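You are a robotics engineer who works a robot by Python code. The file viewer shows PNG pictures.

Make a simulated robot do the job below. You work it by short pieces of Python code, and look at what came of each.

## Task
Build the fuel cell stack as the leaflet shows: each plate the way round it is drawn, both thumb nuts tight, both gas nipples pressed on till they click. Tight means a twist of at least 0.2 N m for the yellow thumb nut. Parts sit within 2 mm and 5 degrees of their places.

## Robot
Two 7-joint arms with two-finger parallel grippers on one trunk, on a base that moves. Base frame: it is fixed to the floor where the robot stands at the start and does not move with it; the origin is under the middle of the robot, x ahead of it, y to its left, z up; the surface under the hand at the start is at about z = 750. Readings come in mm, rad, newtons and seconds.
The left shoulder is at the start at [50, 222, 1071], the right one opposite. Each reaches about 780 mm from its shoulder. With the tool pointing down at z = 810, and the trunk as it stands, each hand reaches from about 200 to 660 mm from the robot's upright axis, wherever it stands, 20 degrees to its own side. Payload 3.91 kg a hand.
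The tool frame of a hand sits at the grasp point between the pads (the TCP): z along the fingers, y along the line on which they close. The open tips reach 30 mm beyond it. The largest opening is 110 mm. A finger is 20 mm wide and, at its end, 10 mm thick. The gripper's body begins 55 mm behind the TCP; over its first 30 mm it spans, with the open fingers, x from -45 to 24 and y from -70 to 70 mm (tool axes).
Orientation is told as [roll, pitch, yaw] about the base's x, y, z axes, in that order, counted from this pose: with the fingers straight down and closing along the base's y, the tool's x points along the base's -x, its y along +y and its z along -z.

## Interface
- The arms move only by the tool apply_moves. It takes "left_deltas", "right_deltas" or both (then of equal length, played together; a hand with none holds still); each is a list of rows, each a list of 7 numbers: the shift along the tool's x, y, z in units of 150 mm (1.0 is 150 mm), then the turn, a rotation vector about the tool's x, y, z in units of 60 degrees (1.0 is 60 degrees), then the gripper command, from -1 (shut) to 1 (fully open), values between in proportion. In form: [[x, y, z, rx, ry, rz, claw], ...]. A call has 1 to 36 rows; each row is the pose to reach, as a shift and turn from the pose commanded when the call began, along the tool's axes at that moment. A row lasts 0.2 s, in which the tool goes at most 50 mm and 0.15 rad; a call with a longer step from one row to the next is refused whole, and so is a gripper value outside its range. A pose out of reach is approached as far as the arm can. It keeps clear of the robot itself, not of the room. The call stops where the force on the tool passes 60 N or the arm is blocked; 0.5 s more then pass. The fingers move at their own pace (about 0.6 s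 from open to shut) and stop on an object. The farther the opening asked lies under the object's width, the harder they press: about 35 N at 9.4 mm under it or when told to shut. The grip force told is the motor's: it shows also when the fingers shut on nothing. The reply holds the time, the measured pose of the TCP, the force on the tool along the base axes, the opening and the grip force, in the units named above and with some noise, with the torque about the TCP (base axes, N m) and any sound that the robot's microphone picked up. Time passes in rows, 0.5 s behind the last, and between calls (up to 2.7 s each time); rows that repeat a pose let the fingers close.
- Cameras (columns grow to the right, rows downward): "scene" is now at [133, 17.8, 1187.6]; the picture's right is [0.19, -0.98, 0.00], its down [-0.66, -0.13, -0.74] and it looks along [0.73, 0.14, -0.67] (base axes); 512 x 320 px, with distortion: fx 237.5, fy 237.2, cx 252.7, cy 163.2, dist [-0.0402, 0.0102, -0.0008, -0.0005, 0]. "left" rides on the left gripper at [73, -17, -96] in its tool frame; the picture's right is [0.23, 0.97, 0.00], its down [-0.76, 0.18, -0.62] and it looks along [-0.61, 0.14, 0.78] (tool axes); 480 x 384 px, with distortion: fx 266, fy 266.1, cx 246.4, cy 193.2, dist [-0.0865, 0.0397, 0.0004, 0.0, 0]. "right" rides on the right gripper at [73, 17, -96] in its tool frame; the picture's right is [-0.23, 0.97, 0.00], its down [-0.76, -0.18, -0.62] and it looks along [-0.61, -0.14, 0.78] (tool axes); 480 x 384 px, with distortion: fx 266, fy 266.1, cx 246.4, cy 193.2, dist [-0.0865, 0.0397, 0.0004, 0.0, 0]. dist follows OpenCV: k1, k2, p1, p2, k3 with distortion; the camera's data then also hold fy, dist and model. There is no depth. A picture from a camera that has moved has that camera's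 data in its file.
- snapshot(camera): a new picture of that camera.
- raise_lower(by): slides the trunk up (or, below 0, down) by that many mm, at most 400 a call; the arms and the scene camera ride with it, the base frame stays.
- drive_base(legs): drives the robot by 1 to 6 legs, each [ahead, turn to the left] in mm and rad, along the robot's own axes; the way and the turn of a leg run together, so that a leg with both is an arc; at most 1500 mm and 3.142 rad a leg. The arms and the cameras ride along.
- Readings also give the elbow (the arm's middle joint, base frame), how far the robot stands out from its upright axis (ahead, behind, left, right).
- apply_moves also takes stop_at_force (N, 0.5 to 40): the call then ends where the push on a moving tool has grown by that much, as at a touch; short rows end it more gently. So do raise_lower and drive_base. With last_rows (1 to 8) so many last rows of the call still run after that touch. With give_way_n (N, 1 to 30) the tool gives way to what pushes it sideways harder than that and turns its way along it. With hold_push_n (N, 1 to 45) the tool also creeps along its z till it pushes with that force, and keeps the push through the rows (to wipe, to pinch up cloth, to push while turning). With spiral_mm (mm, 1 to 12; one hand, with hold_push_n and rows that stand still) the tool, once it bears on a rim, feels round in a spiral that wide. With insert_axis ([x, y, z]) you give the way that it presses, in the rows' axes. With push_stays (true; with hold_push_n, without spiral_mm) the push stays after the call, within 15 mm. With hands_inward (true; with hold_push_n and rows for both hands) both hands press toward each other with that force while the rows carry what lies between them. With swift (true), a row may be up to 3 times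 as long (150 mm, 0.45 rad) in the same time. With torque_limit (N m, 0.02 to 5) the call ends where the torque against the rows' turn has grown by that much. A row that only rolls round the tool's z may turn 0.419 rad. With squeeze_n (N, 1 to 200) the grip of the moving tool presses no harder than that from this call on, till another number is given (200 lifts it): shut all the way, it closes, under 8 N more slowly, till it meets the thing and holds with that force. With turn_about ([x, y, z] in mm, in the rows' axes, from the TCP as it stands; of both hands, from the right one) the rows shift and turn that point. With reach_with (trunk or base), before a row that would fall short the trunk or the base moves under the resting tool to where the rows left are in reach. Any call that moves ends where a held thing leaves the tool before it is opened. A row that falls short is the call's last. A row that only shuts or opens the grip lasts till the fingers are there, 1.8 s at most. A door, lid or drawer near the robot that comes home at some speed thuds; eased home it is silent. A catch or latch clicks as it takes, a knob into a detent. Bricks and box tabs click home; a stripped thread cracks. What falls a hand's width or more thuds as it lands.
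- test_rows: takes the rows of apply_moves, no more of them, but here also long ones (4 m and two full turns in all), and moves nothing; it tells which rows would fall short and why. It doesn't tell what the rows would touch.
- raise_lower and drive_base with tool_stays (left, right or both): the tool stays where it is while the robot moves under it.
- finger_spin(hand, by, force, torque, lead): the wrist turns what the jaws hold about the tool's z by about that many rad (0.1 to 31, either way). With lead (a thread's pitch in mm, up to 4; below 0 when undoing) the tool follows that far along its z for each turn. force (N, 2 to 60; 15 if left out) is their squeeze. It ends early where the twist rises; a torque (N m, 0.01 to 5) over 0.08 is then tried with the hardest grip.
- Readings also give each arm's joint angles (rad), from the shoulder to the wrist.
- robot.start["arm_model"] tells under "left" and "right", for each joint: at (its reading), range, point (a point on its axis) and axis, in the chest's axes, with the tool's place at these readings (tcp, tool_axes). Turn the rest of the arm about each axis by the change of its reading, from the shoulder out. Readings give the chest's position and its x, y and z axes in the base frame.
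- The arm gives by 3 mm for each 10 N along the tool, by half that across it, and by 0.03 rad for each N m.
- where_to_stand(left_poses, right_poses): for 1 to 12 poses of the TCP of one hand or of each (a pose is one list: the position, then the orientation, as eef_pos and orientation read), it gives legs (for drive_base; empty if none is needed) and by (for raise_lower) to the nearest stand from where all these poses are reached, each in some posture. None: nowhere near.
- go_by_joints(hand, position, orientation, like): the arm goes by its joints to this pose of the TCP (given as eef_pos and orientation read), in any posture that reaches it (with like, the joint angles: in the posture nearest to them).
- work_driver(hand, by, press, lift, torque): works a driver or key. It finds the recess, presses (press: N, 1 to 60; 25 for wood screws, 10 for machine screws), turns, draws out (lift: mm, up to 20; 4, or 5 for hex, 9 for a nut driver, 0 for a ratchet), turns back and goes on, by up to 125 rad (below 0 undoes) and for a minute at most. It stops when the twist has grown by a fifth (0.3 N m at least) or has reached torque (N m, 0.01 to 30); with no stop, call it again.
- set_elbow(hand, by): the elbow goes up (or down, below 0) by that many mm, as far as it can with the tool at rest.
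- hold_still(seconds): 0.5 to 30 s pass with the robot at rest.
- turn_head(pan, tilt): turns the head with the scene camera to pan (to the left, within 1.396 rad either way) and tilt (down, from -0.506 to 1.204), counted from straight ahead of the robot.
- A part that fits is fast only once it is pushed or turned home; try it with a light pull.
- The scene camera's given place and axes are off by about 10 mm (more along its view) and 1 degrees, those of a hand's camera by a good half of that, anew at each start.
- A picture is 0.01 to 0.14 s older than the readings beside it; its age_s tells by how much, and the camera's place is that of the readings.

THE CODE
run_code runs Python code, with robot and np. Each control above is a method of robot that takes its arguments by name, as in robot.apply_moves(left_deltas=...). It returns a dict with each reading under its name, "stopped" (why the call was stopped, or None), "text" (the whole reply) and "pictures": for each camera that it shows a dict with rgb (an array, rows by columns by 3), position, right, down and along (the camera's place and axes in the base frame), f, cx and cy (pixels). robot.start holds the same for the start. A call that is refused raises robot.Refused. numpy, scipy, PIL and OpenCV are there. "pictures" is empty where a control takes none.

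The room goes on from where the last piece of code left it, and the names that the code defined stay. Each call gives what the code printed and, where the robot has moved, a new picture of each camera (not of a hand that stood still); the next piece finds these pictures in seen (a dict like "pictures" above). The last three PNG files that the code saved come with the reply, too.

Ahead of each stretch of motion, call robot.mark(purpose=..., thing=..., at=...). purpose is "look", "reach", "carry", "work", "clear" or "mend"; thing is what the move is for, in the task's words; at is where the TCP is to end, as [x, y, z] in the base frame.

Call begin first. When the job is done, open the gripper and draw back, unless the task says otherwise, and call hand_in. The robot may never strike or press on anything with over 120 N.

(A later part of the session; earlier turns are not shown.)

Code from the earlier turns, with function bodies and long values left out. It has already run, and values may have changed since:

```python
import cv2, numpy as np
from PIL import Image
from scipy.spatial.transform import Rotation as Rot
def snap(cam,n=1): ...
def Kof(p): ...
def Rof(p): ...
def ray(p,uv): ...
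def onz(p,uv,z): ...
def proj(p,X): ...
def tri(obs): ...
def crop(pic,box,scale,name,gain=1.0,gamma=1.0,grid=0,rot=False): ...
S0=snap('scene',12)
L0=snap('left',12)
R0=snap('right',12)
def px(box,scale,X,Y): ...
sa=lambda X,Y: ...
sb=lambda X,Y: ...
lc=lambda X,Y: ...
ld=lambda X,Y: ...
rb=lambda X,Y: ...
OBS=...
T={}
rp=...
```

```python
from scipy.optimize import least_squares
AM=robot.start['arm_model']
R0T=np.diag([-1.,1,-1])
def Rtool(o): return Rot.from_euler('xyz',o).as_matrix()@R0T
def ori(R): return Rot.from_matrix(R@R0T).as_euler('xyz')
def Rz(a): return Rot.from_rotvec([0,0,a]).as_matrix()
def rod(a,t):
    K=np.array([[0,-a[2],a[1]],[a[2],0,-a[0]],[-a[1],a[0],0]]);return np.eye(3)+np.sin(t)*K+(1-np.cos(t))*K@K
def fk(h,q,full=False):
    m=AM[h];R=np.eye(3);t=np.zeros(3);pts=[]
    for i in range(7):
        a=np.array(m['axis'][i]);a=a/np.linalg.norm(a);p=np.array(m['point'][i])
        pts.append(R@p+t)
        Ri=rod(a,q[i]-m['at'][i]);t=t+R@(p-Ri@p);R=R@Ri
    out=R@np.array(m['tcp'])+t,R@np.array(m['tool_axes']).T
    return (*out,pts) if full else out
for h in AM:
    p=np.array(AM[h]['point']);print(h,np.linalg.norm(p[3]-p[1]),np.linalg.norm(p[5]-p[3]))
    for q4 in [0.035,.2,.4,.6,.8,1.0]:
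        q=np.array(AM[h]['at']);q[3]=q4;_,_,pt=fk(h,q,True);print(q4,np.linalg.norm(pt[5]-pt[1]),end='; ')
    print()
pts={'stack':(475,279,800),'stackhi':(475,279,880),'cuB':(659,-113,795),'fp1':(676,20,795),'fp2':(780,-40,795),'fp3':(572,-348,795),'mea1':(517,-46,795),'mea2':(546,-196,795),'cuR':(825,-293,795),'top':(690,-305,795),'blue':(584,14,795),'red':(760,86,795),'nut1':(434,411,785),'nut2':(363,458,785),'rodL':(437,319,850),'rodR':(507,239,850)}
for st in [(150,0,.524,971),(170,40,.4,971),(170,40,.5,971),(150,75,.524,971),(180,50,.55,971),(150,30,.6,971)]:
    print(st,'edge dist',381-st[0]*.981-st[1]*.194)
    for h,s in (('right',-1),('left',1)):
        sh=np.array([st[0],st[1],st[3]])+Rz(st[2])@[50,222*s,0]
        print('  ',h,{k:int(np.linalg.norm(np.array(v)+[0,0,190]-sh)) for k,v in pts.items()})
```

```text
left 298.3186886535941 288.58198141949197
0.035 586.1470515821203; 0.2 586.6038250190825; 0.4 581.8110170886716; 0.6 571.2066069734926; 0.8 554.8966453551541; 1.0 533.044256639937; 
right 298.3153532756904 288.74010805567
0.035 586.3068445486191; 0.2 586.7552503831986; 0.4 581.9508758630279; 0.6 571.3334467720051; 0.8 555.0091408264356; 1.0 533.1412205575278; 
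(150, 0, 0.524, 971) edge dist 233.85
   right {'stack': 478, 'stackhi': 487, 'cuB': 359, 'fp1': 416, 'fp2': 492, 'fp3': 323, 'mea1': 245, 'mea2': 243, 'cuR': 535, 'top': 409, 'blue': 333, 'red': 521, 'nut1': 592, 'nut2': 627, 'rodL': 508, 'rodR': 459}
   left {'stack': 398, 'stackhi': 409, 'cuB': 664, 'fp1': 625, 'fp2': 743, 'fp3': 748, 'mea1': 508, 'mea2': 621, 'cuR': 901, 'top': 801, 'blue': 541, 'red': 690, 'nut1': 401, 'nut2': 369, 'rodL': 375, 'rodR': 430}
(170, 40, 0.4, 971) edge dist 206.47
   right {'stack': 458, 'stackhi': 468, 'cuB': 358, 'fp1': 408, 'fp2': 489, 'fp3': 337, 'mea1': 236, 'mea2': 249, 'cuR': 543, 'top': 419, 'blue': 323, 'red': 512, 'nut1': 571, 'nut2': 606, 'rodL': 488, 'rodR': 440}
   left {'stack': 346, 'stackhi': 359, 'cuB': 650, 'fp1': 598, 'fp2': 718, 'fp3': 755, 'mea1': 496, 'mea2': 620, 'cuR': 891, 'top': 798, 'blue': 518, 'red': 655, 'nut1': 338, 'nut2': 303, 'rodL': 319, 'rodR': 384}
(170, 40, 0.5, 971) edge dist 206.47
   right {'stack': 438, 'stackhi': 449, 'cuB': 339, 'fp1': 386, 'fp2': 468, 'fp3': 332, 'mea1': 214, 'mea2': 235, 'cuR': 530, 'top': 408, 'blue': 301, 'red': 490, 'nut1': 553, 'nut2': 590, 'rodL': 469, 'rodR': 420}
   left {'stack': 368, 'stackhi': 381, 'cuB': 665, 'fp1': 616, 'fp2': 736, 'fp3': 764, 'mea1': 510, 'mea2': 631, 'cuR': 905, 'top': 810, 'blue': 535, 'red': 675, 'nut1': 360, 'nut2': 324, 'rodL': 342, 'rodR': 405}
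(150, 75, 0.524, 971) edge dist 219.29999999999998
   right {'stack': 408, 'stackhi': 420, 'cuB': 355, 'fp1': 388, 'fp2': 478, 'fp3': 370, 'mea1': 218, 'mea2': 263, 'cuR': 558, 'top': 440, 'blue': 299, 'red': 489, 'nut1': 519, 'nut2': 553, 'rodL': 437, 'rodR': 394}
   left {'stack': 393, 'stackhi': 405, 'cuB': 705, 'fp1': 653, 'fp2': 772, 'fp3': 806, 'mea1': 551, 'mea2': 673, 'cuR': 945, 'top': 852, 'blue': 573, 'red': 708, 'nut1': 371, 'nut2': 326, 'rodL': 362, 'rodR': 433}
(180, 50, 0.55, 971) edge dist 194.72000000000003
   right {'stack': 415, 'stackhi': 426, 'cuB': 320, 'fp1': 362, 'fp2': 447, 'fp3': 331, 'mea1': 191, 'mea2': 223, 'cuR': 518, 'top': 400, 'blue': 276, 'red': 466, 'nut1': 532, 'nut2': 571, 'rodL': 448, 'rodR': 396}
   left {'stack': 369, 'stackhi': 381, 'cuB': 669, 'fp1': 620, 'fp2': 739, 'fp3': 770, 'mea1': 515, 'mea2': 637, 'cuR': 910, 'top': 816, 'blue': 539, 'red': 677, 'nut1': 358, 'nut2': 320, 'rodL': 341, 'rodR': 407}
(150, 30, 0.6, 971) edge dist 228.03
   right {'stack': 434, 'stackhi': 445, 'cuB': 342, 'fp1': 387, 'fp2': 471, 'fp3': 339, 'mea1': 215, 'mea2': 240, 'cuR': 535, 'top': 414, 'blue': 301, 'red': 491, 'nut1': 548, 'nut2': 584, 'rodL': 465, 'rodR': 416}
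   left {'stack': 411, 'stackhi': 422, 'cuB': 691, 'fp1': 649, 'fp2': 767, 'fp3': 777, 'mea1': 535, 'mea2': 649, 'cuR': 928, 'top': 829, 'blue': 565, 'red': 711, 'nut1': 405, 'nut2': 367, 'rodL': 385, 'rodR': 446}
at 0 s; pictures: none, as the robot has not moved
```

```python
def ik(h,pos,R,st,q0,elz=None):
    Rc=Rz(st[2]);c=np.array([st[0],st[1],st[3]])
    p=Rc.T@(np.array(pos)-c);Rl=Rc.T@R
    rng=np.array(AM[h]['range']);lo=rng[:,0].copy();hi=rng[:,1].copy();lo[6]=-10;hi[6]=10
    q0=np.clip(q0,lo+1e-3,hi-1e-3)
    def f(q):
        t,Rr,pt=fk(h,q,True)
        e=[*(t-p),*(300*Rot.from_matrix(Rl.T@Rr).as_rotvec()),*(0.3*(q-q0))]
        if elz is not None:e.append(.05*(pt[3][2]-pt[5][2]-elz))
        return e
    s=least_squares(f,q0,bounds=(lo,hi));t,Rr,pt=fk(h,s.x,True)
    return s.x,np.linalg.norm(s.fun[:6]),Rc@pt[3]+c
yw={'stack':-.85,'stackhi':-.85,'cuB':-.1,'fp1':-1.42,'fp2':-1.42,'fp3':-1.42,'mea1':-1.42,'mea2':-1.42,'cuR':-1.42,'top':-2.9,'blue':0,'red':0,'rodL':-.85,'rodR':-.85}
for st in [(160,25,.5,971),(160,25,.5,1020)]:
    print(st)
    for k in yw:
        q,e,el=ik('right',pts[k],Rtool([0,0,yw[k]]),st,np.array(AM['right']['at']),elz=20);print(k,yw[k],q,round(e,1),el)
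    for k in ['nut1','nut2','rodL','rodR']:
        q,e,el=ik('left',pts[k],Rtool([0,0,0]),st,np.array(AM['left']['at']),elz=20);print('L',k,q,round(e,1),el)
```

```text
(160, 25, 0.5, 971)
stack -0.85 [ 1.71  0.03 -1.67  1.5  -1.43  1.49 -0.34] 0.0 [ 564.6     5.18 1009.92]
stackhi -0.85 [ 1.99  0.01 -1.74  1.44 -1.13  1.47 -0.42] 0.0 [ 542.47   -1.09 1089.87]
cuB -0.1 [ 2.12  1.35 -2.14  2.   -1.48  1.5  -1.93] 0.0 [ 513.74 -361.74 1004.38]
fp1 -1.42 [ 1.77  0.93 -1.78  1.77 -1.47  1.49 -0.4 ] 0.0 [ 586.49 -253.85 1004.85]
fp2 -1.42 [ 1.77  0.93 -1.84  1.35 -1.43  1.49 -0.82] 0.0 [ 586.62 -253.54 1004.8 ]
fp3 -1.42 [ 1.37  2.18 -1.43  2.08 -1.48  1.5  -1.32] 0.0 [ 299.79 -442.23 1004.83]
mea1 -1.42 [ 1.91  1.23 -1.87  2.47 -1.48  1.5  -0.  ] 0.0 [ 540.24 -333.19 1004.73]
mea2 -1.42 [ 1.23  1.91 -1.23  2.43 -1.48  1.5  -0.68] 0.0 [ 382.84 -433.45 1004.67]
cuR -1.42 [ 1.95  1.23 -2.12  0.98 -1.36  1.49 -1.51] 0.0 [ 539.82 -333.75 1004.44]
top -2.9 [ 0.97  1.78 -1.03  1.72 -1.46  1.5  -6.05] 0.0 [ 425.45 -419.25 1004.22]
blue 0 [ 1.79  1.   -1.77  2.14 -1.48  1.5  -1.52] 0.0 [ 577.76 -273.98 1004.84]
red 0 [ 1.72  0.6  -1.79  1.2  -1.41  1.49 -2.06] 0.0 [ 606.57 -157.75 1004.8 ]
rodL -0.85 [ 1.89 -0.15 -1.7   1.32 -1.22  1.48 -0.35] 0.0 [ 522.58   43.9  1059.89]
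rodR -0.85 [ 1.89  0.18 -1.72  1.59 -1.26  1.48 -0.42] 0.0 [ 575.07  -40.95 1059.9 ]
L nut1 [ 1.7   0.88 -1.72  1.89  1.63 -1.5   0.5 ] 0.0 [172.55 531.67 994.87]
L nut2 [ 1.78  1.16 -1.8   2.04  1.63 -1.5   0.36] 0.0 [ 87.3  541.17 994.77]
L rodL [ 1.96  0.67 -1.79  1.98  1.86 -1.48  0.76] 0.0 [ 215.57  503.08 1059.79]
L rodR [ 1.89  0.32 -1.73  1.71  1.87 -1.48  0.85] 0.0 [ 302.39  441.61 1059.83]
(160, 25, 0.5, 1020)
stack -0.85 [ 1.54  0.03 -1.64  1.49 -1.6   1.5  -0.33] 0.0 [ 566.91    5.95 1009.94]
stackhi -0.85 [ 1.82  0.03 -1.69  1.49 -1.32  1.48 -0.36] 0.0 [ 558.96    3.4  1089.91]
cuB -0.1 [ 1.34  1.38 -1.44  1.99 -1.65  1.51 -1.92] 0.0 [ 515.13 -362.5  1005.13]
fp1 -1.42 [ 1.49  0.94 -1.58  1.76 -1.63  1.51 -0.39] 0.0 [ 587.96 -254.32 1004.93]
fp2 -1.42 [ 1.49  0.94 -1.56  1.35 -1.6   1.5  -0.81] 0.0 [ 587.84 -254.63 1004.93]
fp3 -1.42 [ 1.65  2.17 -1.73  2.07 -1.66  1.51 -1.31] 0.0 [ 300.35 -443.79 1005.  ]
mea1 -1.42 [ 1.44  1.24 -1.6   2.47 -1.71  1.51  0.01] 0.0 [ 542.37 -332.99 1004.93]
mea2 -1.42 [ 1.7   1.89 -1.83  2.42 -1.7   1.51 -0.68] 0.0 [ 384.57 -434.59 1005.12]
cuR -1.42 [ 1.42  1.25 -1.48  0.97 -1.58  1.5  -1.5 ] 0.0 [ 540.15 -335.72 1005.  ]
top -2.9 [ 1.83  1.74 -1.9   1.72 -1.63  1.5  -6.04] 0.0 [ 426.13 -420.6  1005.43]
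blue 0 [ 1.49  1.01 -1.6   2.13 -1.66  1.51 -1.52] 0.0 [ 579.46 -274.   1004.94]
red 0 [ 1.51  0.61 -1.59  1.19 -1.59  1.5  -2.06] 0.0 [ 608.07 -158.68 1004.93]
rodL -0.85 [ 1.71 -0.15 -1.67  1.35 -1.41  1.49 -0.31] 0.0 [ 533.78   47.63 1059.92]
rodR -0.85 [ 1.71  0.19 -1.67  1.62 -1.43  1.49 -0.38] 0.0 [ 585.66  -38.16 1059.92]
L nut1 [ 1.45  0.88 -1.57  1.88  1.47 -1.51  0.5 ] 0.0 [172.51 531.58 994.99]
L nut2 [ 1.38  1.16 -1.5   2.03  1.45 -1.51  0.36] 0.0 [ 87.29 541.07 995.04]
L rodL [ 1.75  0.69 -1.71  2.01  1.68 -1.49  0.8 ] 0.0 [ 222.95  511.61 1059.87]
L rodR [ 1.72  0.33 -1.68  1.73  1.7  -1.49  0.89] 0.0 [ 310.18  449.17 1059.9 ]
at 0 s; pictures: none, as the robot has not moved
```

```python
robot.mark(purpose='reach',thing='the plates on the tray',at=[585,181,1074])
r=robot.drive_base(legs=[[110,0.08],[46,0.42]])
print(r['text'])
r=robot.turn_head(pan=-0.27,tilt=0.85)
print(r['text'])
```

```text
time: 2.6
left_eef_pos: [366.2, 359.9, 1076.2]
left_orientation: [0.0, 0.001, 0.503]
left_ft_force: [-0.9, 0.6, 0.5]
left_torque: [0.0, 0.01, 0.03]
left_width: 110.0
left_gripper_force: 0.1
left_joint angles: [1.859, 0.86, -1.216, 1.96, 1.997, -2.009, 1.23]
left_elbow: [159.8, 517.4, 1139.0]
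right_eef_pos: [588.1, 182.7, 1073.4]
right_orientation: [0.0, -0.001, 0.502]
right_ft_force: [-0.1, -0.3, 0.1]
right_torque: [0.01, 0.0, -0.02]
right_width: 109.9
right_gripper_force: 0.2
right_joint angles: [1.815, 0.302, -1.274, 1.356, -1.405, 1.976, -2.016]
right_elbow: [581.1, -80.5, 1146.9]
trunk travel left (down, up): [-313.0, 169.0]
robot x, y, heading: [156.9, 16.0, 0.505]
stands out: [507.0, 293.0, 504.0, 362.0]
chest position: [153.8, 16.8, 1071.2]
chest axes: [[0.8766, 0.4811, 0.0], [-0.4811, 0.8766, -0.0002], [-0.0001, 0.0002, 1.0]]
head pan, tilt: [0.19, 0.735]
time: 4.0
left_eef_pos: [366.2, 359.9, 1076.3]
left_orientation: [0.0, 0.001, 0.503]
left_ft_force: [0.1, 0.0, -0.5]
left_torque: [-0.01, 0.01, 0.0]
left_width: 110.0
left_gripper_force: 0.1
left_joint angles: [1.859, 0.86, -1.216, 1.96, 1.997, -2.009, 1.23]
left_elbow: [159.8, 517.4, 1139.0]
right_eef_pos: [588.3, 182.9, 1073.3]
right_orientation: [0.0, -0.001, 0.502]
right_ft_force: [0.4, -0.5, -0.5]
right_torque: [0.02, 0.02, 0.01]
right_width: 109.9
right_gripper_force: 0.0
right_joint angles: [1.815, 0.302, -1.274, 1.356, -1.405, 1.976, -2.016]
right_elbow: [581.1, -80.5, 1146.9]
trunk travel left (down, up): [-313.0, 169.0]
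robot x, y, heading: [157.0, 16.1, 0.505]
stands out: [507.0, 293.0, 503.0, 362.0]
chest position: [154.0, 16.7, 1071.2]
chest axes: [[0.8764, 0.4815, 0.0], [-0.4815, 0.8764, 0.0], [0.0, 0.0, 1.0]]
head pan, tilt: [-0.272, 0.852]
at 4 s; pictures: scene, right, left
```

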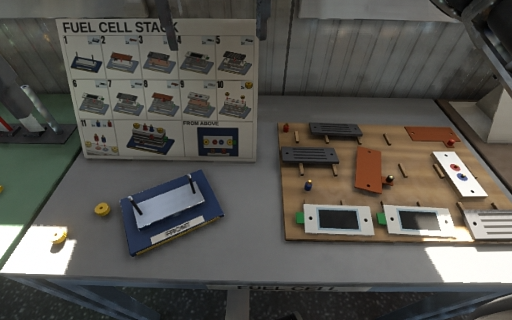

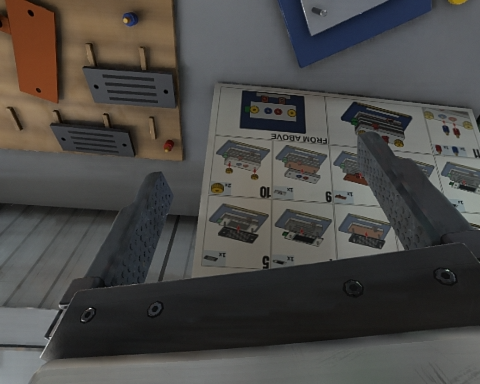

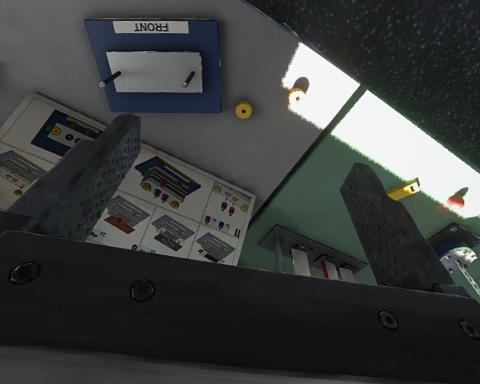

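```python
LAST=r
S1=snap('scene',10);L1=snap('left',10);R1=snap('right',10)
print({k:v for k,v in R1.items() if 'rgb' not in k})
print([robot.snapshot(camera='right')['pictures']['right']['position'] for i in range(4)])
print(robot.snapshot(camera='right').keys())
crop(S1,(50,10,265,170),6,'a.png',gain=1.7)
crop(R1,(190,75,480,280),5,'b.png',gain=1.7,rot=True)
crop(R1,(0,0,200,170),6,'c.png',gain=1.4,grid=20)
```

```text
{'position': array([ 516.1,  163.5, 1169.2]), 'right': array([-0.27,  0.96,  0.  ]), 'down': array([0.75, 0.21, 0.62]), 'along': array([ 0.6 ,  0.17, -0.78]), 'f': 266.0, 'cx': 246.4, 'cy': 193.2, 'fy': 266.1, 'dist': array([-0.09,  0.04,  0.  ,  0.  ,  0.  ]), 'model': 'radial', 'age_s': 0.024}
[array([ 516.1,  163.5, 1169.2]), array([ 516.1,  163.5, 1169.2]), array([ 516.1,  163.5, 1169.2]), array([ 516.1,  163.5, 1169.2])]
dict_keys(['stopped', 'text', 'taken', 'pictures'])
at 4 s; pictures: a.png, b.png, c.png
```

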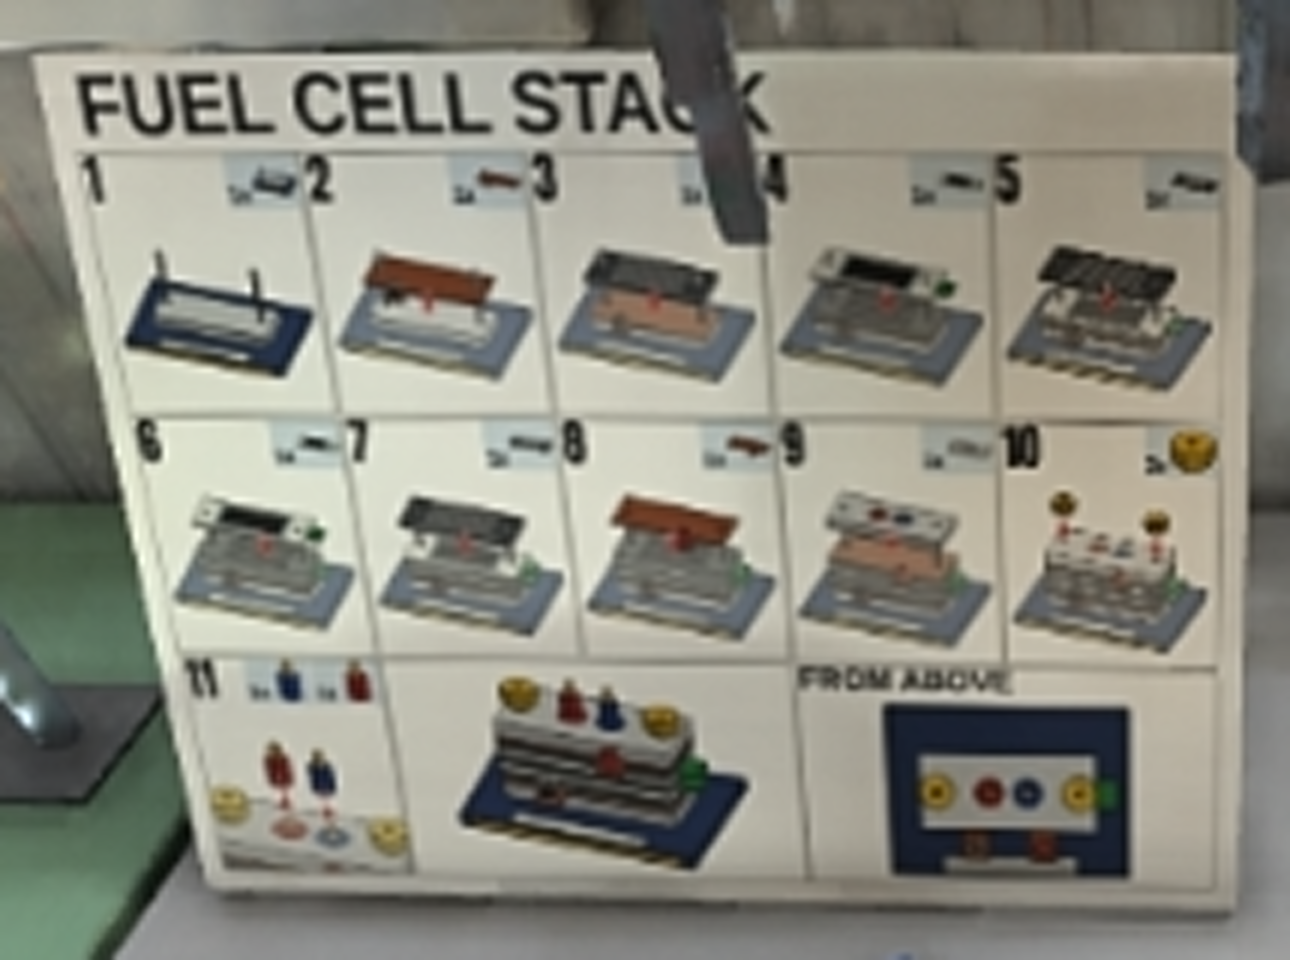

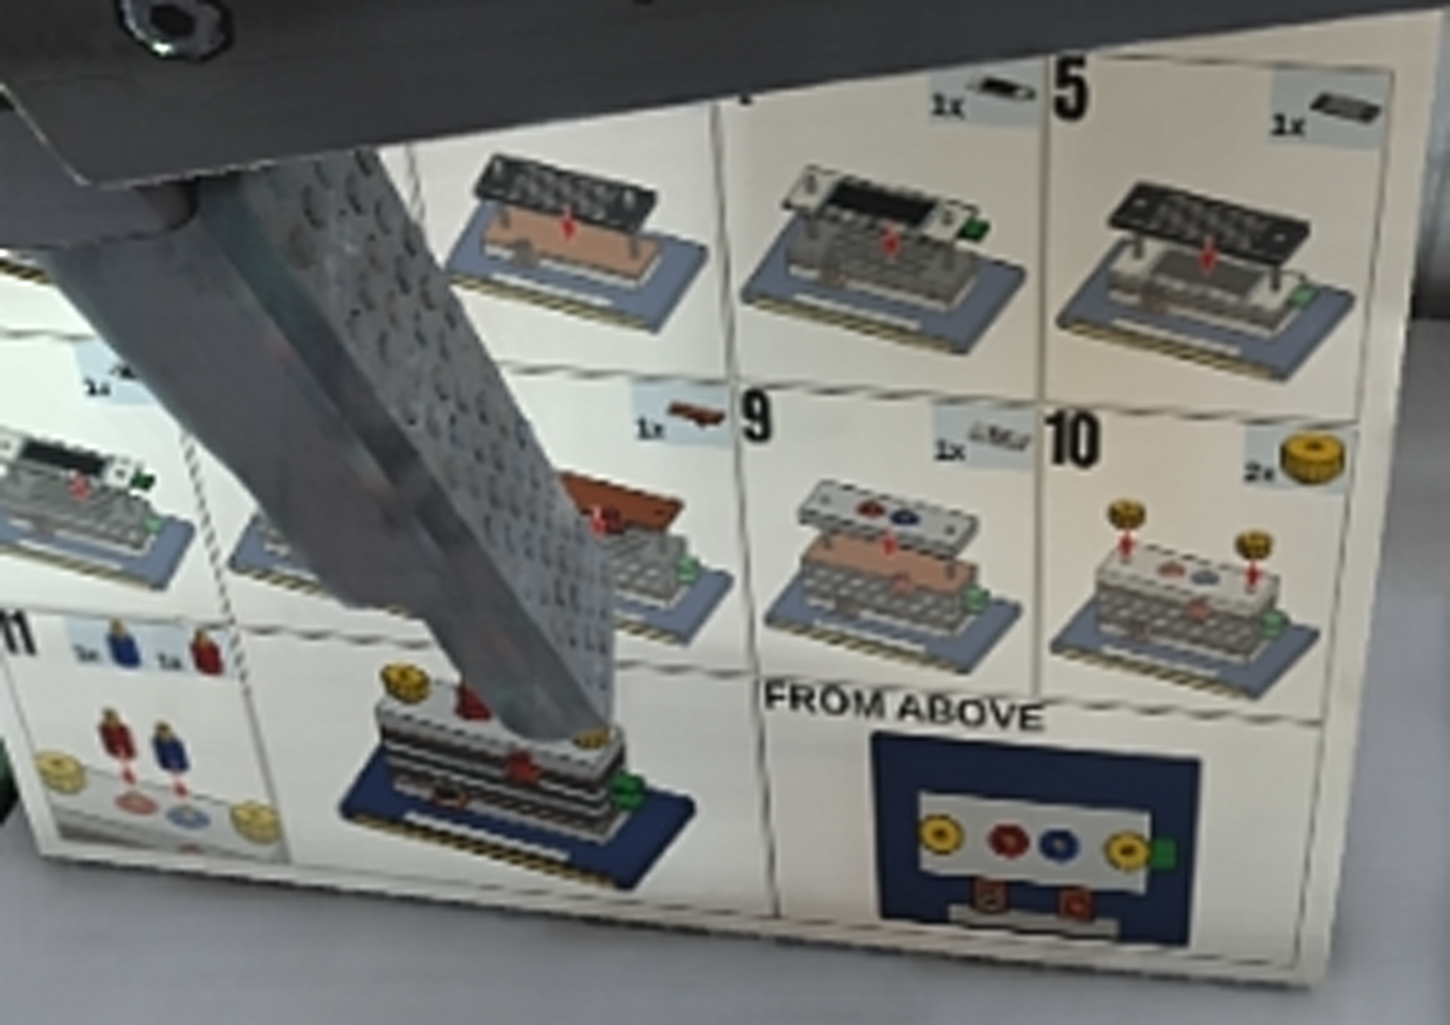

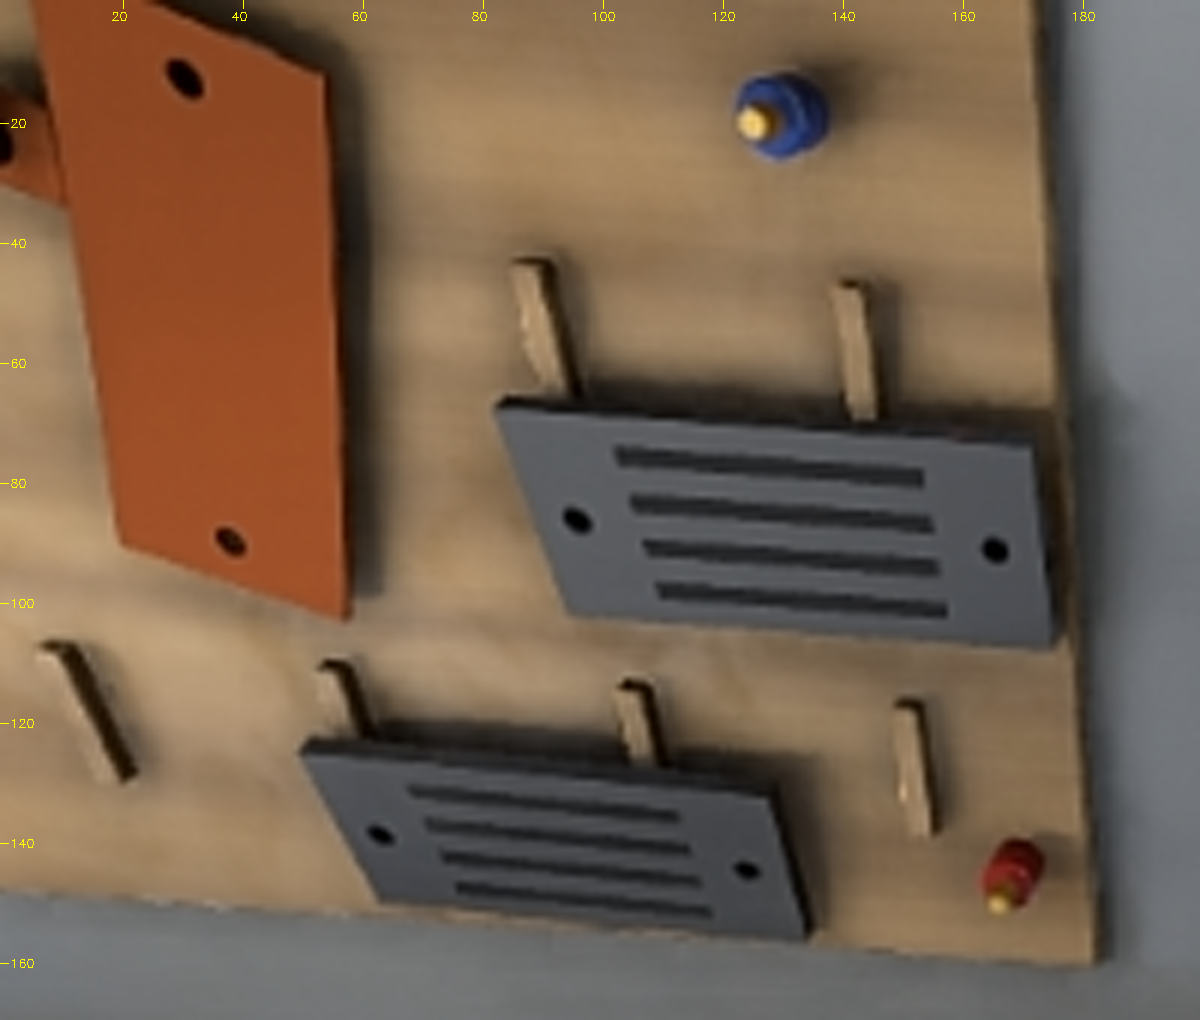

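```python
from scipy.spatial.transform import Slerp
def meas(h,r=None):
    r=r or LAST
    return np.array(r[h+'_eef_pos'],float),Rtool(r[h+'_orientation'])
CMD={h:meas(h) for h in('left','right')};GR={'left':1.,'right':1.}
def g_of(w): return float(np.clip(w/55-1,-1,1))
def asR(o):
    if np.isscalar(o):return Rtool([0,0,o])
    o=np.array(o);return o if o.shape==(3,3) else Rtool(o)
def plan(start,wps,v=45,w=.135,blend=35,n=None,acc=2.5):
    # wps: [(pos,ori)], corners rounded; returns list of (pos,R,frac)
    Ps=[np.array(start[0],float)]+[np.array(a[0],float) for a in wps];Rs=[start[1]]+[asR(a[1]) for a in wps]
    Q=[np.r_[p,i] for i,p in enumerate(Ps)];D=[Q[0]]
    def line(a,b):
        for t in np.linspace(0,1,60)[1:]:D.append(a+(b-a)*t)
    for i in range(1,len(Q)-1):
        l0=np.linalg.norm(Ps[i]-Ps[i-1])+1e-6;l1=np.linalg.norm(Ps[i+1]-Ps[i])+1e-6
        b=wps[i-1][2] if len(wps[i-1])>2 else blend
        a=Q[i]+(Q[i-1]-Q[i])*min(.49,b/l0);c=Q[i]+(Q[i+1]-Q[i])*min(.49,b/l1)
        line(D[-1],a)
        for t in np.linspace(0,1,30)[1:]:D.append((1-t)**2*a+2*t*(1-t)*Q[i]+t*t*c)
    line(D[-1],Q[-1]);D=np.array(D);D[:,3]=np.clip(D[:,3],0,len(Q)-1)
    sl=Slerp(np.arange(len(Q)),Rot.from_matrix(Rs));RR=sl(D[:,3])
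    dc=np.maximum(np.linalg.norm(np.diff(D[:,:3],axis=0),axis=1)/v,(RR[:-1].inv()*RR[1:]).magnitude()/w)+1e-9
    C=np.r_[0,np.cumsum(dc)];L=C[-1]
    N=int(np.ceil(L+acc)) if L>acc else max(1,int(np.ceil(2*np.sqrt(L*acc))))
    if n:N=max(N,n)
    tt=np.linspace(0,N,N*20+1);vel=np.minimum(1,np.minimum(tt,N-tt)/min(acc,N/2));s=np.r_[0,np.cumsum((vel[1:]+vel[:-1]))];s=s/s[-1]*L
    out=[]
    for k in range(1,N+1):
        x=np.array([np.interp(s[k*20],C,D[:,j]) for j in range(4)]);out.append((x[:3],sl(x[3]).as_matrix(),k/N))
    return out
def rows_of(start,pl,g0,g1=None,gat=0.):
    p0,Ra=start;rows=[]
    for p,R,f in pl:
        g=g0 if (g1 is None or f<gat) else g1
        rows.append([*map(float,Ra.T@(p-p0)/150),*map(float,Rot.from_matrix(Ra.T@R).as_rotvec()/(np.pi/3)),float(g)])
    return rows
def show(h,r=None):
    r=r or LAST
    p,R=meas(h,r)
    print(f"t={r['time']} {h} pos {p} ori {np.round(r[h+'_orientation'],3).tolist()} | meas-cmd {p-CMD[h][0]} {np.round(Rot.from_matrix(R@CMD[h][1].T).as_rotvec(),3).tolist()} | F {r[h+'_ft_force']} T {r[h+'_torque']} w {r[h+'_width']} gf {r[h+'_gripper_force']} stopped {r['stopped']}")
    extra=[l for l in r['text'].split('\n') if not l.startswith(('time','left_','right_','trunk','robot x','stands','chest','head'))]
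    if extra:print('   ',extra)
def send(rows,ends,**kw):
    global LAST
    r=robot.apply_moves(**{h+'_deltas':v for h,v in rows.items()},**kw);LAST=r
    for h in rows:
        GR[h]=rows[h][-1][6];CMD[h]=ends[h];show(h)
        if r['stopped'] or any(k in kw for k in('hold_push_n','give_way_n')):CMD[h]=meas(h)
    return r
def go(h,wps,width=None,gat=0.,test=False,v=45,w=.135,blend=35,hold=0,acc=2.5,**kw):
    pl=plan(CMD[h],wps,v=v,w=w,blend=blend,acc=acc);rows=rows_of(CMD[h],pl,GR[h],None if width is None else g_of(width),gat)
    rows+= [rows[-1]]*hold
    if test: print(len(rows),robot.test_rows(**{h+'_deltas':rows})['text']);return
    return send({h:rows},{h:pl[-1][:2]},**kw)
rc=lambda X,Y:(R1,px((0,0),6,X,Y))
for k,o in {'cuBnear':rc(184,78),'cuBfar':rc(231,541),'fp1L':rc(994,550),'fp1R':rc(577,520),'fp2L':rc(747,869),'fp2R':rc(380,834),'trayBL':rc(1098,965),'bluetip':rc(753,122),'redtip':rc(998,903)}.items():
    OBS[k].append(o);print(k,tri([a for a in OBS[k] if a[0] is not S0]))
plR=plan(CMD['right'],[([655,-110,860],-.1)]);plL=plan(CMD['left'],[([290,520,980],0.3)],n=len(plR))
rowsR=rows_of(CMD['right'],plR,g_of(76));rowsL=rows_of(CMD['left'],plL,1.)
print(len(rowsR),robot.test_rows(left_deltas=rowsL,right_deltas=rowsR)['text'])
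```

```text
cuBnear (array([ 613.06, -107.03,  763.38]), [np.float64(5.451296228014276), np.float64(7.334085265268329), np.float64(4.683115668482499)])
cuBfar (array([ 720.64, -116.23,  762.78]), [np.float64(3.672798886527598), np.float64(3.672798886527747)])
fp1L (array([670.36,  75.79, 765.26]), [np.float64(5.902854100876151), np.float64(6.1769635569843775), np.float64(4.043984157861142)])
fp1R (array([691.05, -26.12, 765.52]), [np.float64(3.552083297590919), np.float64(3.5520832975908547)])
fp2L (array([780.24,  14.56, 765.7 ]), [np.float64(5.190987611052086), np.float64(5.364883124350219), np.float64(4.387570739373033)])
fp2R (array([798.05, -88.18, 765.96]), [np.float64(3.835462951826954), np.float64(3.835462951827076)])
trayBL (array([797.08, 115.9 , 749.48]), [np.float64(6.211915364449271), np.float64(5.414262625514831), np.float64(4.299196081475808)])
bluetip (array([588.57,  22.03, 780.49]), [np.float64(3.671113005920299), np.float64(3.671113005920498)])
redtip (array([765.99,  89.03, 774.6 ]), [np.float64(5.387803440021066), np.float64(5.775113285909813), np.float64(3.2581341293963795)])
11 every row is in reach
at 4 s; pictures: scene
```

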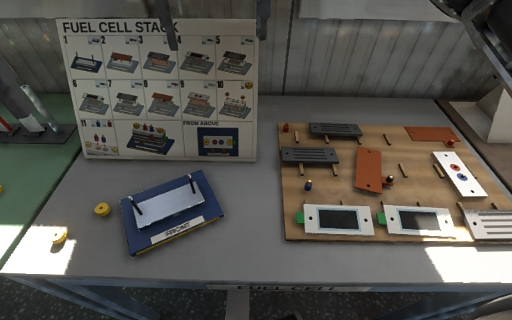

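```python
robot.mark(purpose='reach',thing='copper plate with the black terminal',at=[655,-110,860])
r=send({'right':rowsR,'left':rowsL},{'right':plR[-1][:2],'left':plL[-1][:2]})
print(r['right_joint angles'],r['right_elbow'],r['chest position'])
R2=snap('right',6);L2=snap('left',6)
crop(R2,(0,0,480,300),3,'a.png',gain=1.3,grid=20)
crop(L2,(0,0,480,300),3,'b.png',gain=1.3,grid=20)
crop(L1,(70,0,330,140),5,'c.png',gain=1.3,grid=20)
```

```text
t=6.6 right pos [ 654.8 -109.6  861. ] ori [0.002, 0.0, -0.095] | meas-cmd [-0.2  0.4  1. ] [0.002, -0.0, 0.005] | F [-0.7, 0.7, -0.1] T [0.04, -0.02, -0.02] w 76.1 gf 0.0 stopped None
    ["left joints allow a turn about the tool's z of: [3.316, -2.618]", "right joints allow a turn about the tool's z of: [4.887, -1.047]"]
t=6.6 left pos [290.  521.6 980.8] ori [0.0, 0.0, 0.301] | meas-cmd [0.  1.6 0.8] [-0.0, 0.0, 0.001] | F [-0.4, -0.5, 0.5] T [-0.01, 0.0, 0.03] w 110.0 gf 0.1 stopped None
    ["left joints allow a turn about the tool's z of: [3.316, -2.618]", "right joints allow a turn about the tool's z of: [4.887, -1.047]"]
[1.566, 1.346, -1.635, 1.988, -1.6, 1.506, -1.902] [517.2, -362.7, 1068.5] [154.0, 16.6, 1071.4]
at 7 s; pictures: scene, right, left, a.png, b.png, c.png
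```

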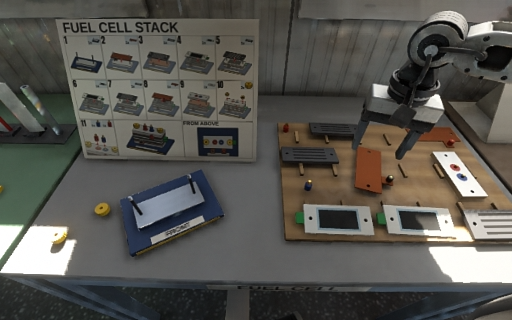

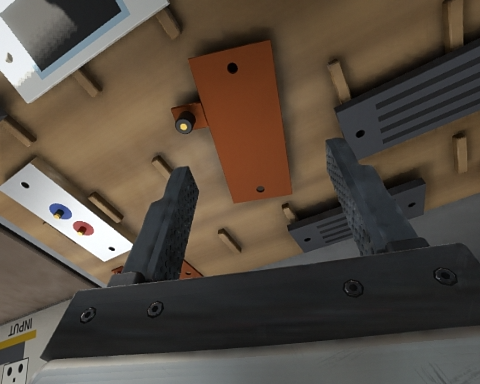

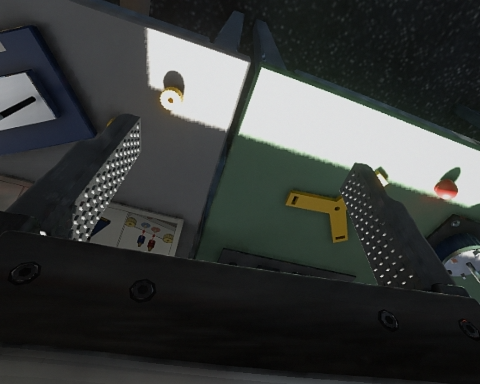

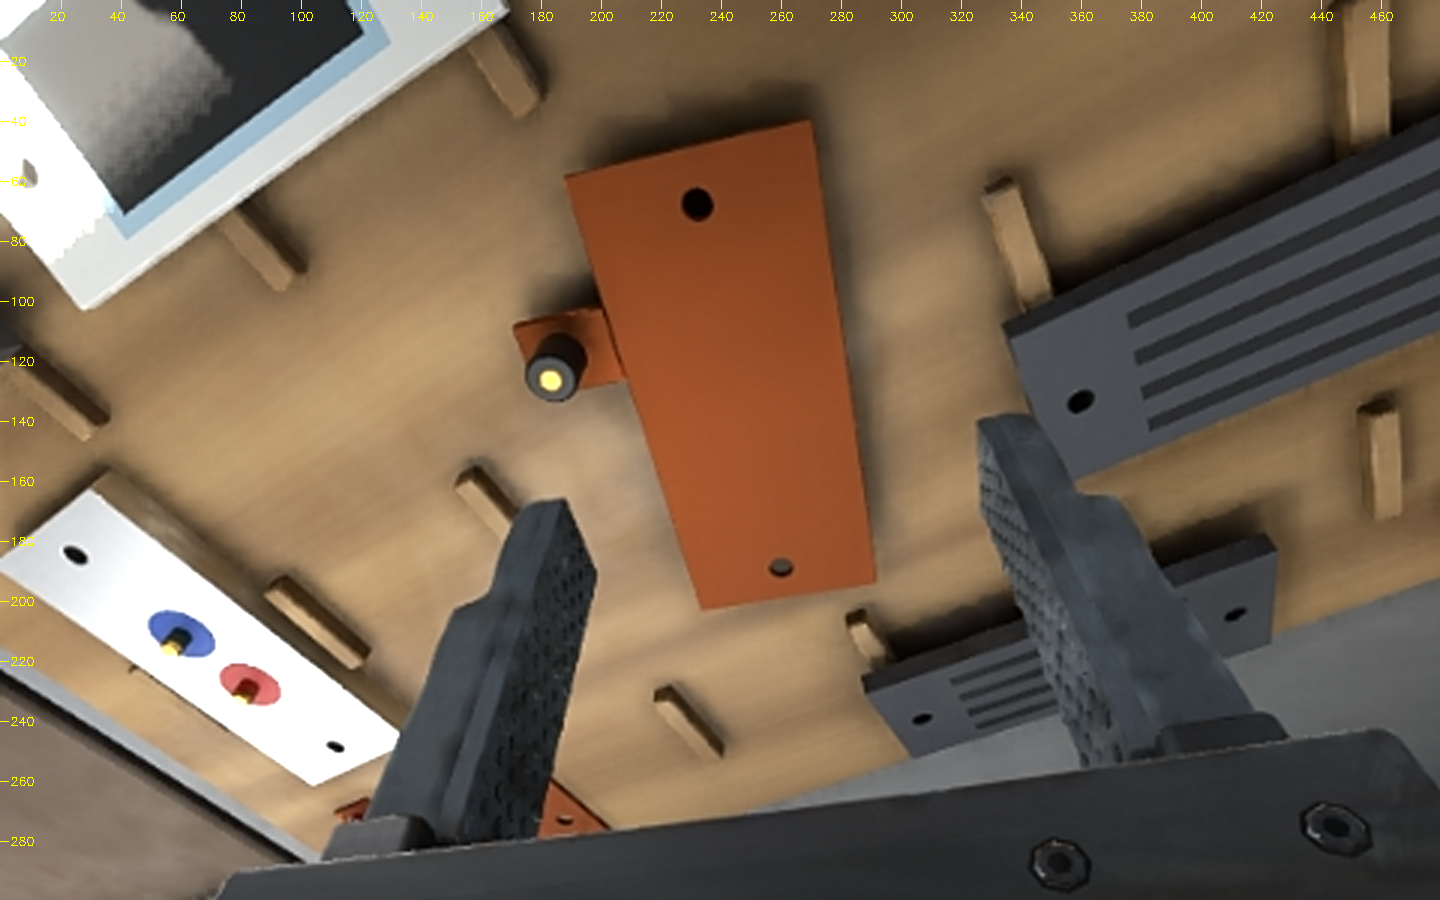

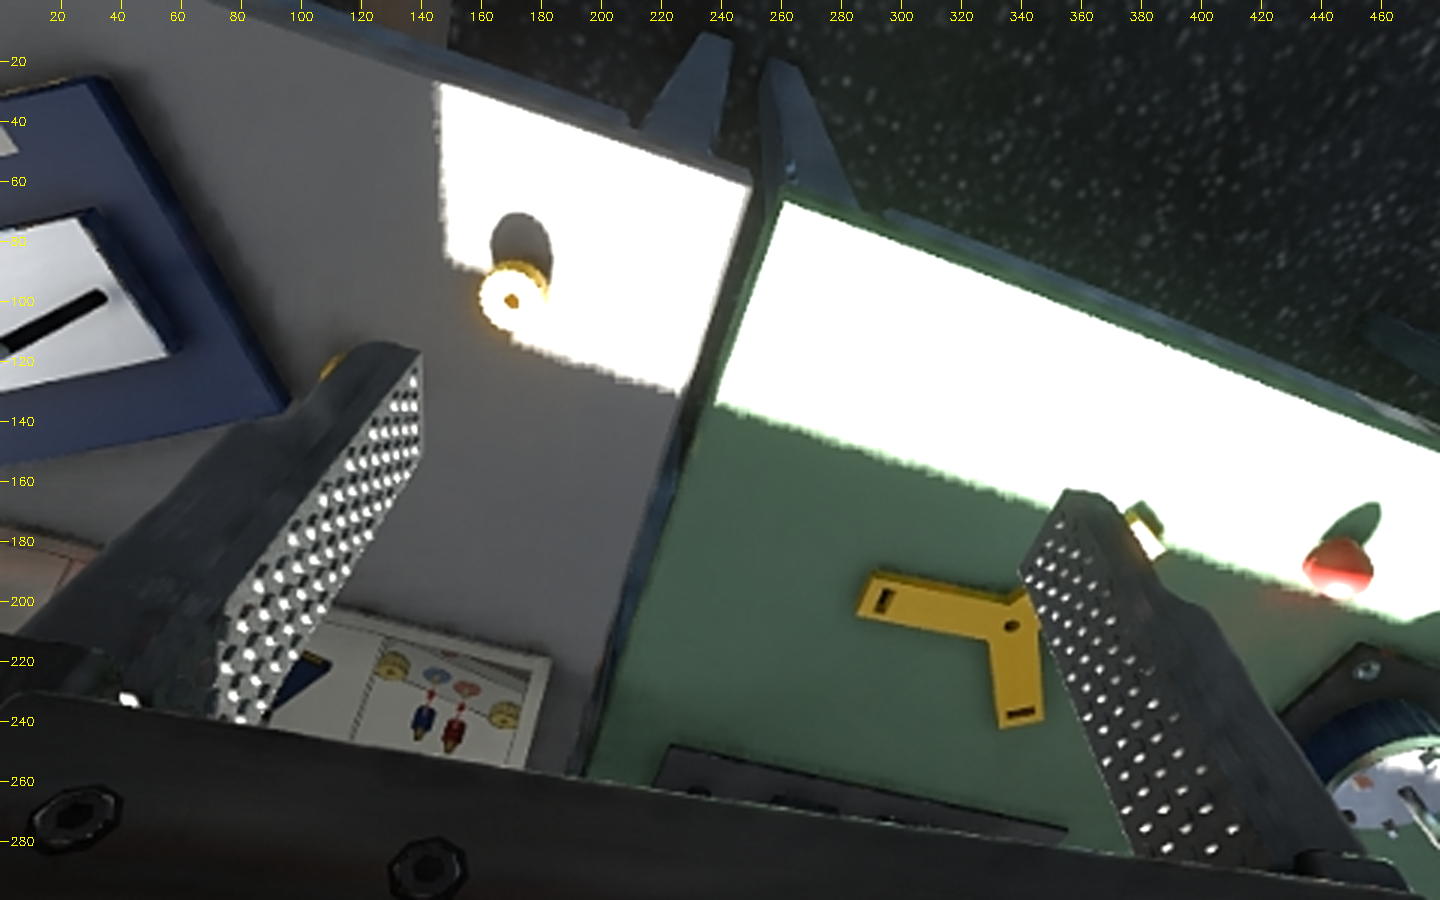

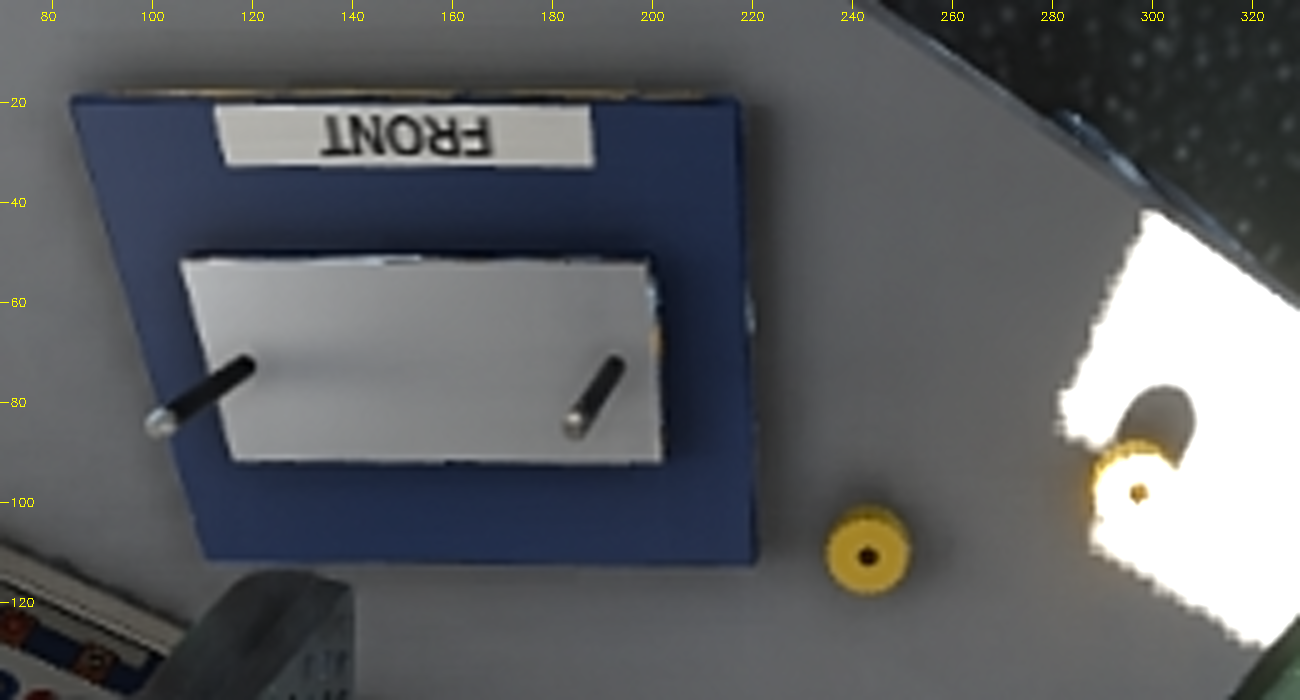

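```python
def tiles(items,name,half=12,scale=12,cols=5,gain=1.5):
    # items: (pic,(u,v),label); draws a cross at (u,v)
    out=[]
    for p,uv,lab in items:
        im=p.get('rgbf',p['rgb']).astype(np.float32)
        n=2*half*scale;M=np.array([[1/scale,0,uv[0]-half],[0,1/scale,uv[1]-half]])
        c=cv2.warpAffine(im,M,(n,n),flags=cv2.INTER_CUBIC|cv2.WARP_INVERSE_MAP)
        c=np.ascontiguousarray(np.clip(c*gain,0,255).astype(np.uint8));m=half*scale
        cv2.drawMarker(c,(m,m),(0,255,0),cv2.MARKER_CROSS,9,1);cv2.putText(c,str(lab),(3,14),0,.45,(255,255,0),1);c[:,-1]=255;c[-1]=255
        out.append(c)
    while len(out)%cols:out.append(np.zeros_like(out[0]))
    Image.fromarray(np.vstack([np.hstack(out[i:i+cols]) for i in range(0,len(out),cols)])).save(name)
# nominal camera in tool
def cam_in_tool(p,h,r):
    t,R=meas(h,r);return R.T@(p['position']-t),R.T@Rof(p)
for p,h,rr in [(R0,'right',robot.start),(R2,'right',r),(r['pictures']['right'],'right',r),(L0,'left',robot.start),(L2,'left',r)]:
    a,b=cam_in_tool(p,h,rr);print(h,a,np.round(b.T,4).tolist())
crop(R2,(150,125,370,215),6,'a.png',gain=2.0,grid=10)
crop(R1,(130,120,400,210),5,'b.png',gain=2.0,grid=10)
crop(L1,(100,100,380,210),5,'c.png',gain=2.0,grid=10)
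```

```text
Traceback (most recent call last):
  File "code12", line 17, in <module>
    for p,h,rr in [(R0,'right',robot.start),(R2,'right',r),(r['pictures']['right'],'right',r),(L0,'left',robot.start),(L2,'left',r)]:
                                                            ~~~~~~~~~~~~~^^^^^^^^^
KeyError: 'right'
at 7 s; pictures: none, as the robot has not moved
```

```python
print(r['pictures'].keys())
for p,h,rr in [(R0,'right',robot.start),(R2,'right',r),(seen['right'],'right',r),(L0,'left',robot.start),(L2,'left',r)]:
    a,b=cam_in_tool(p,h,rr);print(h,a,np.round(b.T,4).tolist())
crop(R2,(150,125,370,215),6,'a.png',gain=2.0,grid=10)
crop(R1,(130,120,400,210),5,'b.png',gain=2.0,grid=10)
crop(L1,(100,100,380,210),5,'c.png',gain=2.0,grid=10)
```

```text
dict_keys([])
right [ 73.9   18.91 -96.01] [[-0.2282, 0.9736, -0.0023], [-0.7625, -0.1801, -0.6215], [-0.6054, -0.14, 0.7835]]
right [ 72.5   17.79 -94.96] [[-0.226, 0.9741, -0.0003], [-0.7613, -0.1768, -0.6238], [-0.6077, -0.1409, 0.7816]]
right [ 72.5   17.79 -94.96] [[-0.226, 0.9741, -0.0003], [-0.7613, -0.1768, -0.6238], [-0.6077, -0.1409, 0.7816]]
left [ 73.22 -16.52 -94.98] [[0.226, 0.9741, -0.0015], [-0.7613, 0.1757, -0.6242], [-0.6076, 0.1422, 0.7814]]
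left [ 74.39 -17.01 -94.6 ] [[0.2282, 0.9736, -0.0002], [-0.7608, 0.1781, -0.624], [-0.6075, 0.1425, 0.7814]]
at 7 s; pictures: a.png, b.png, c.png
```

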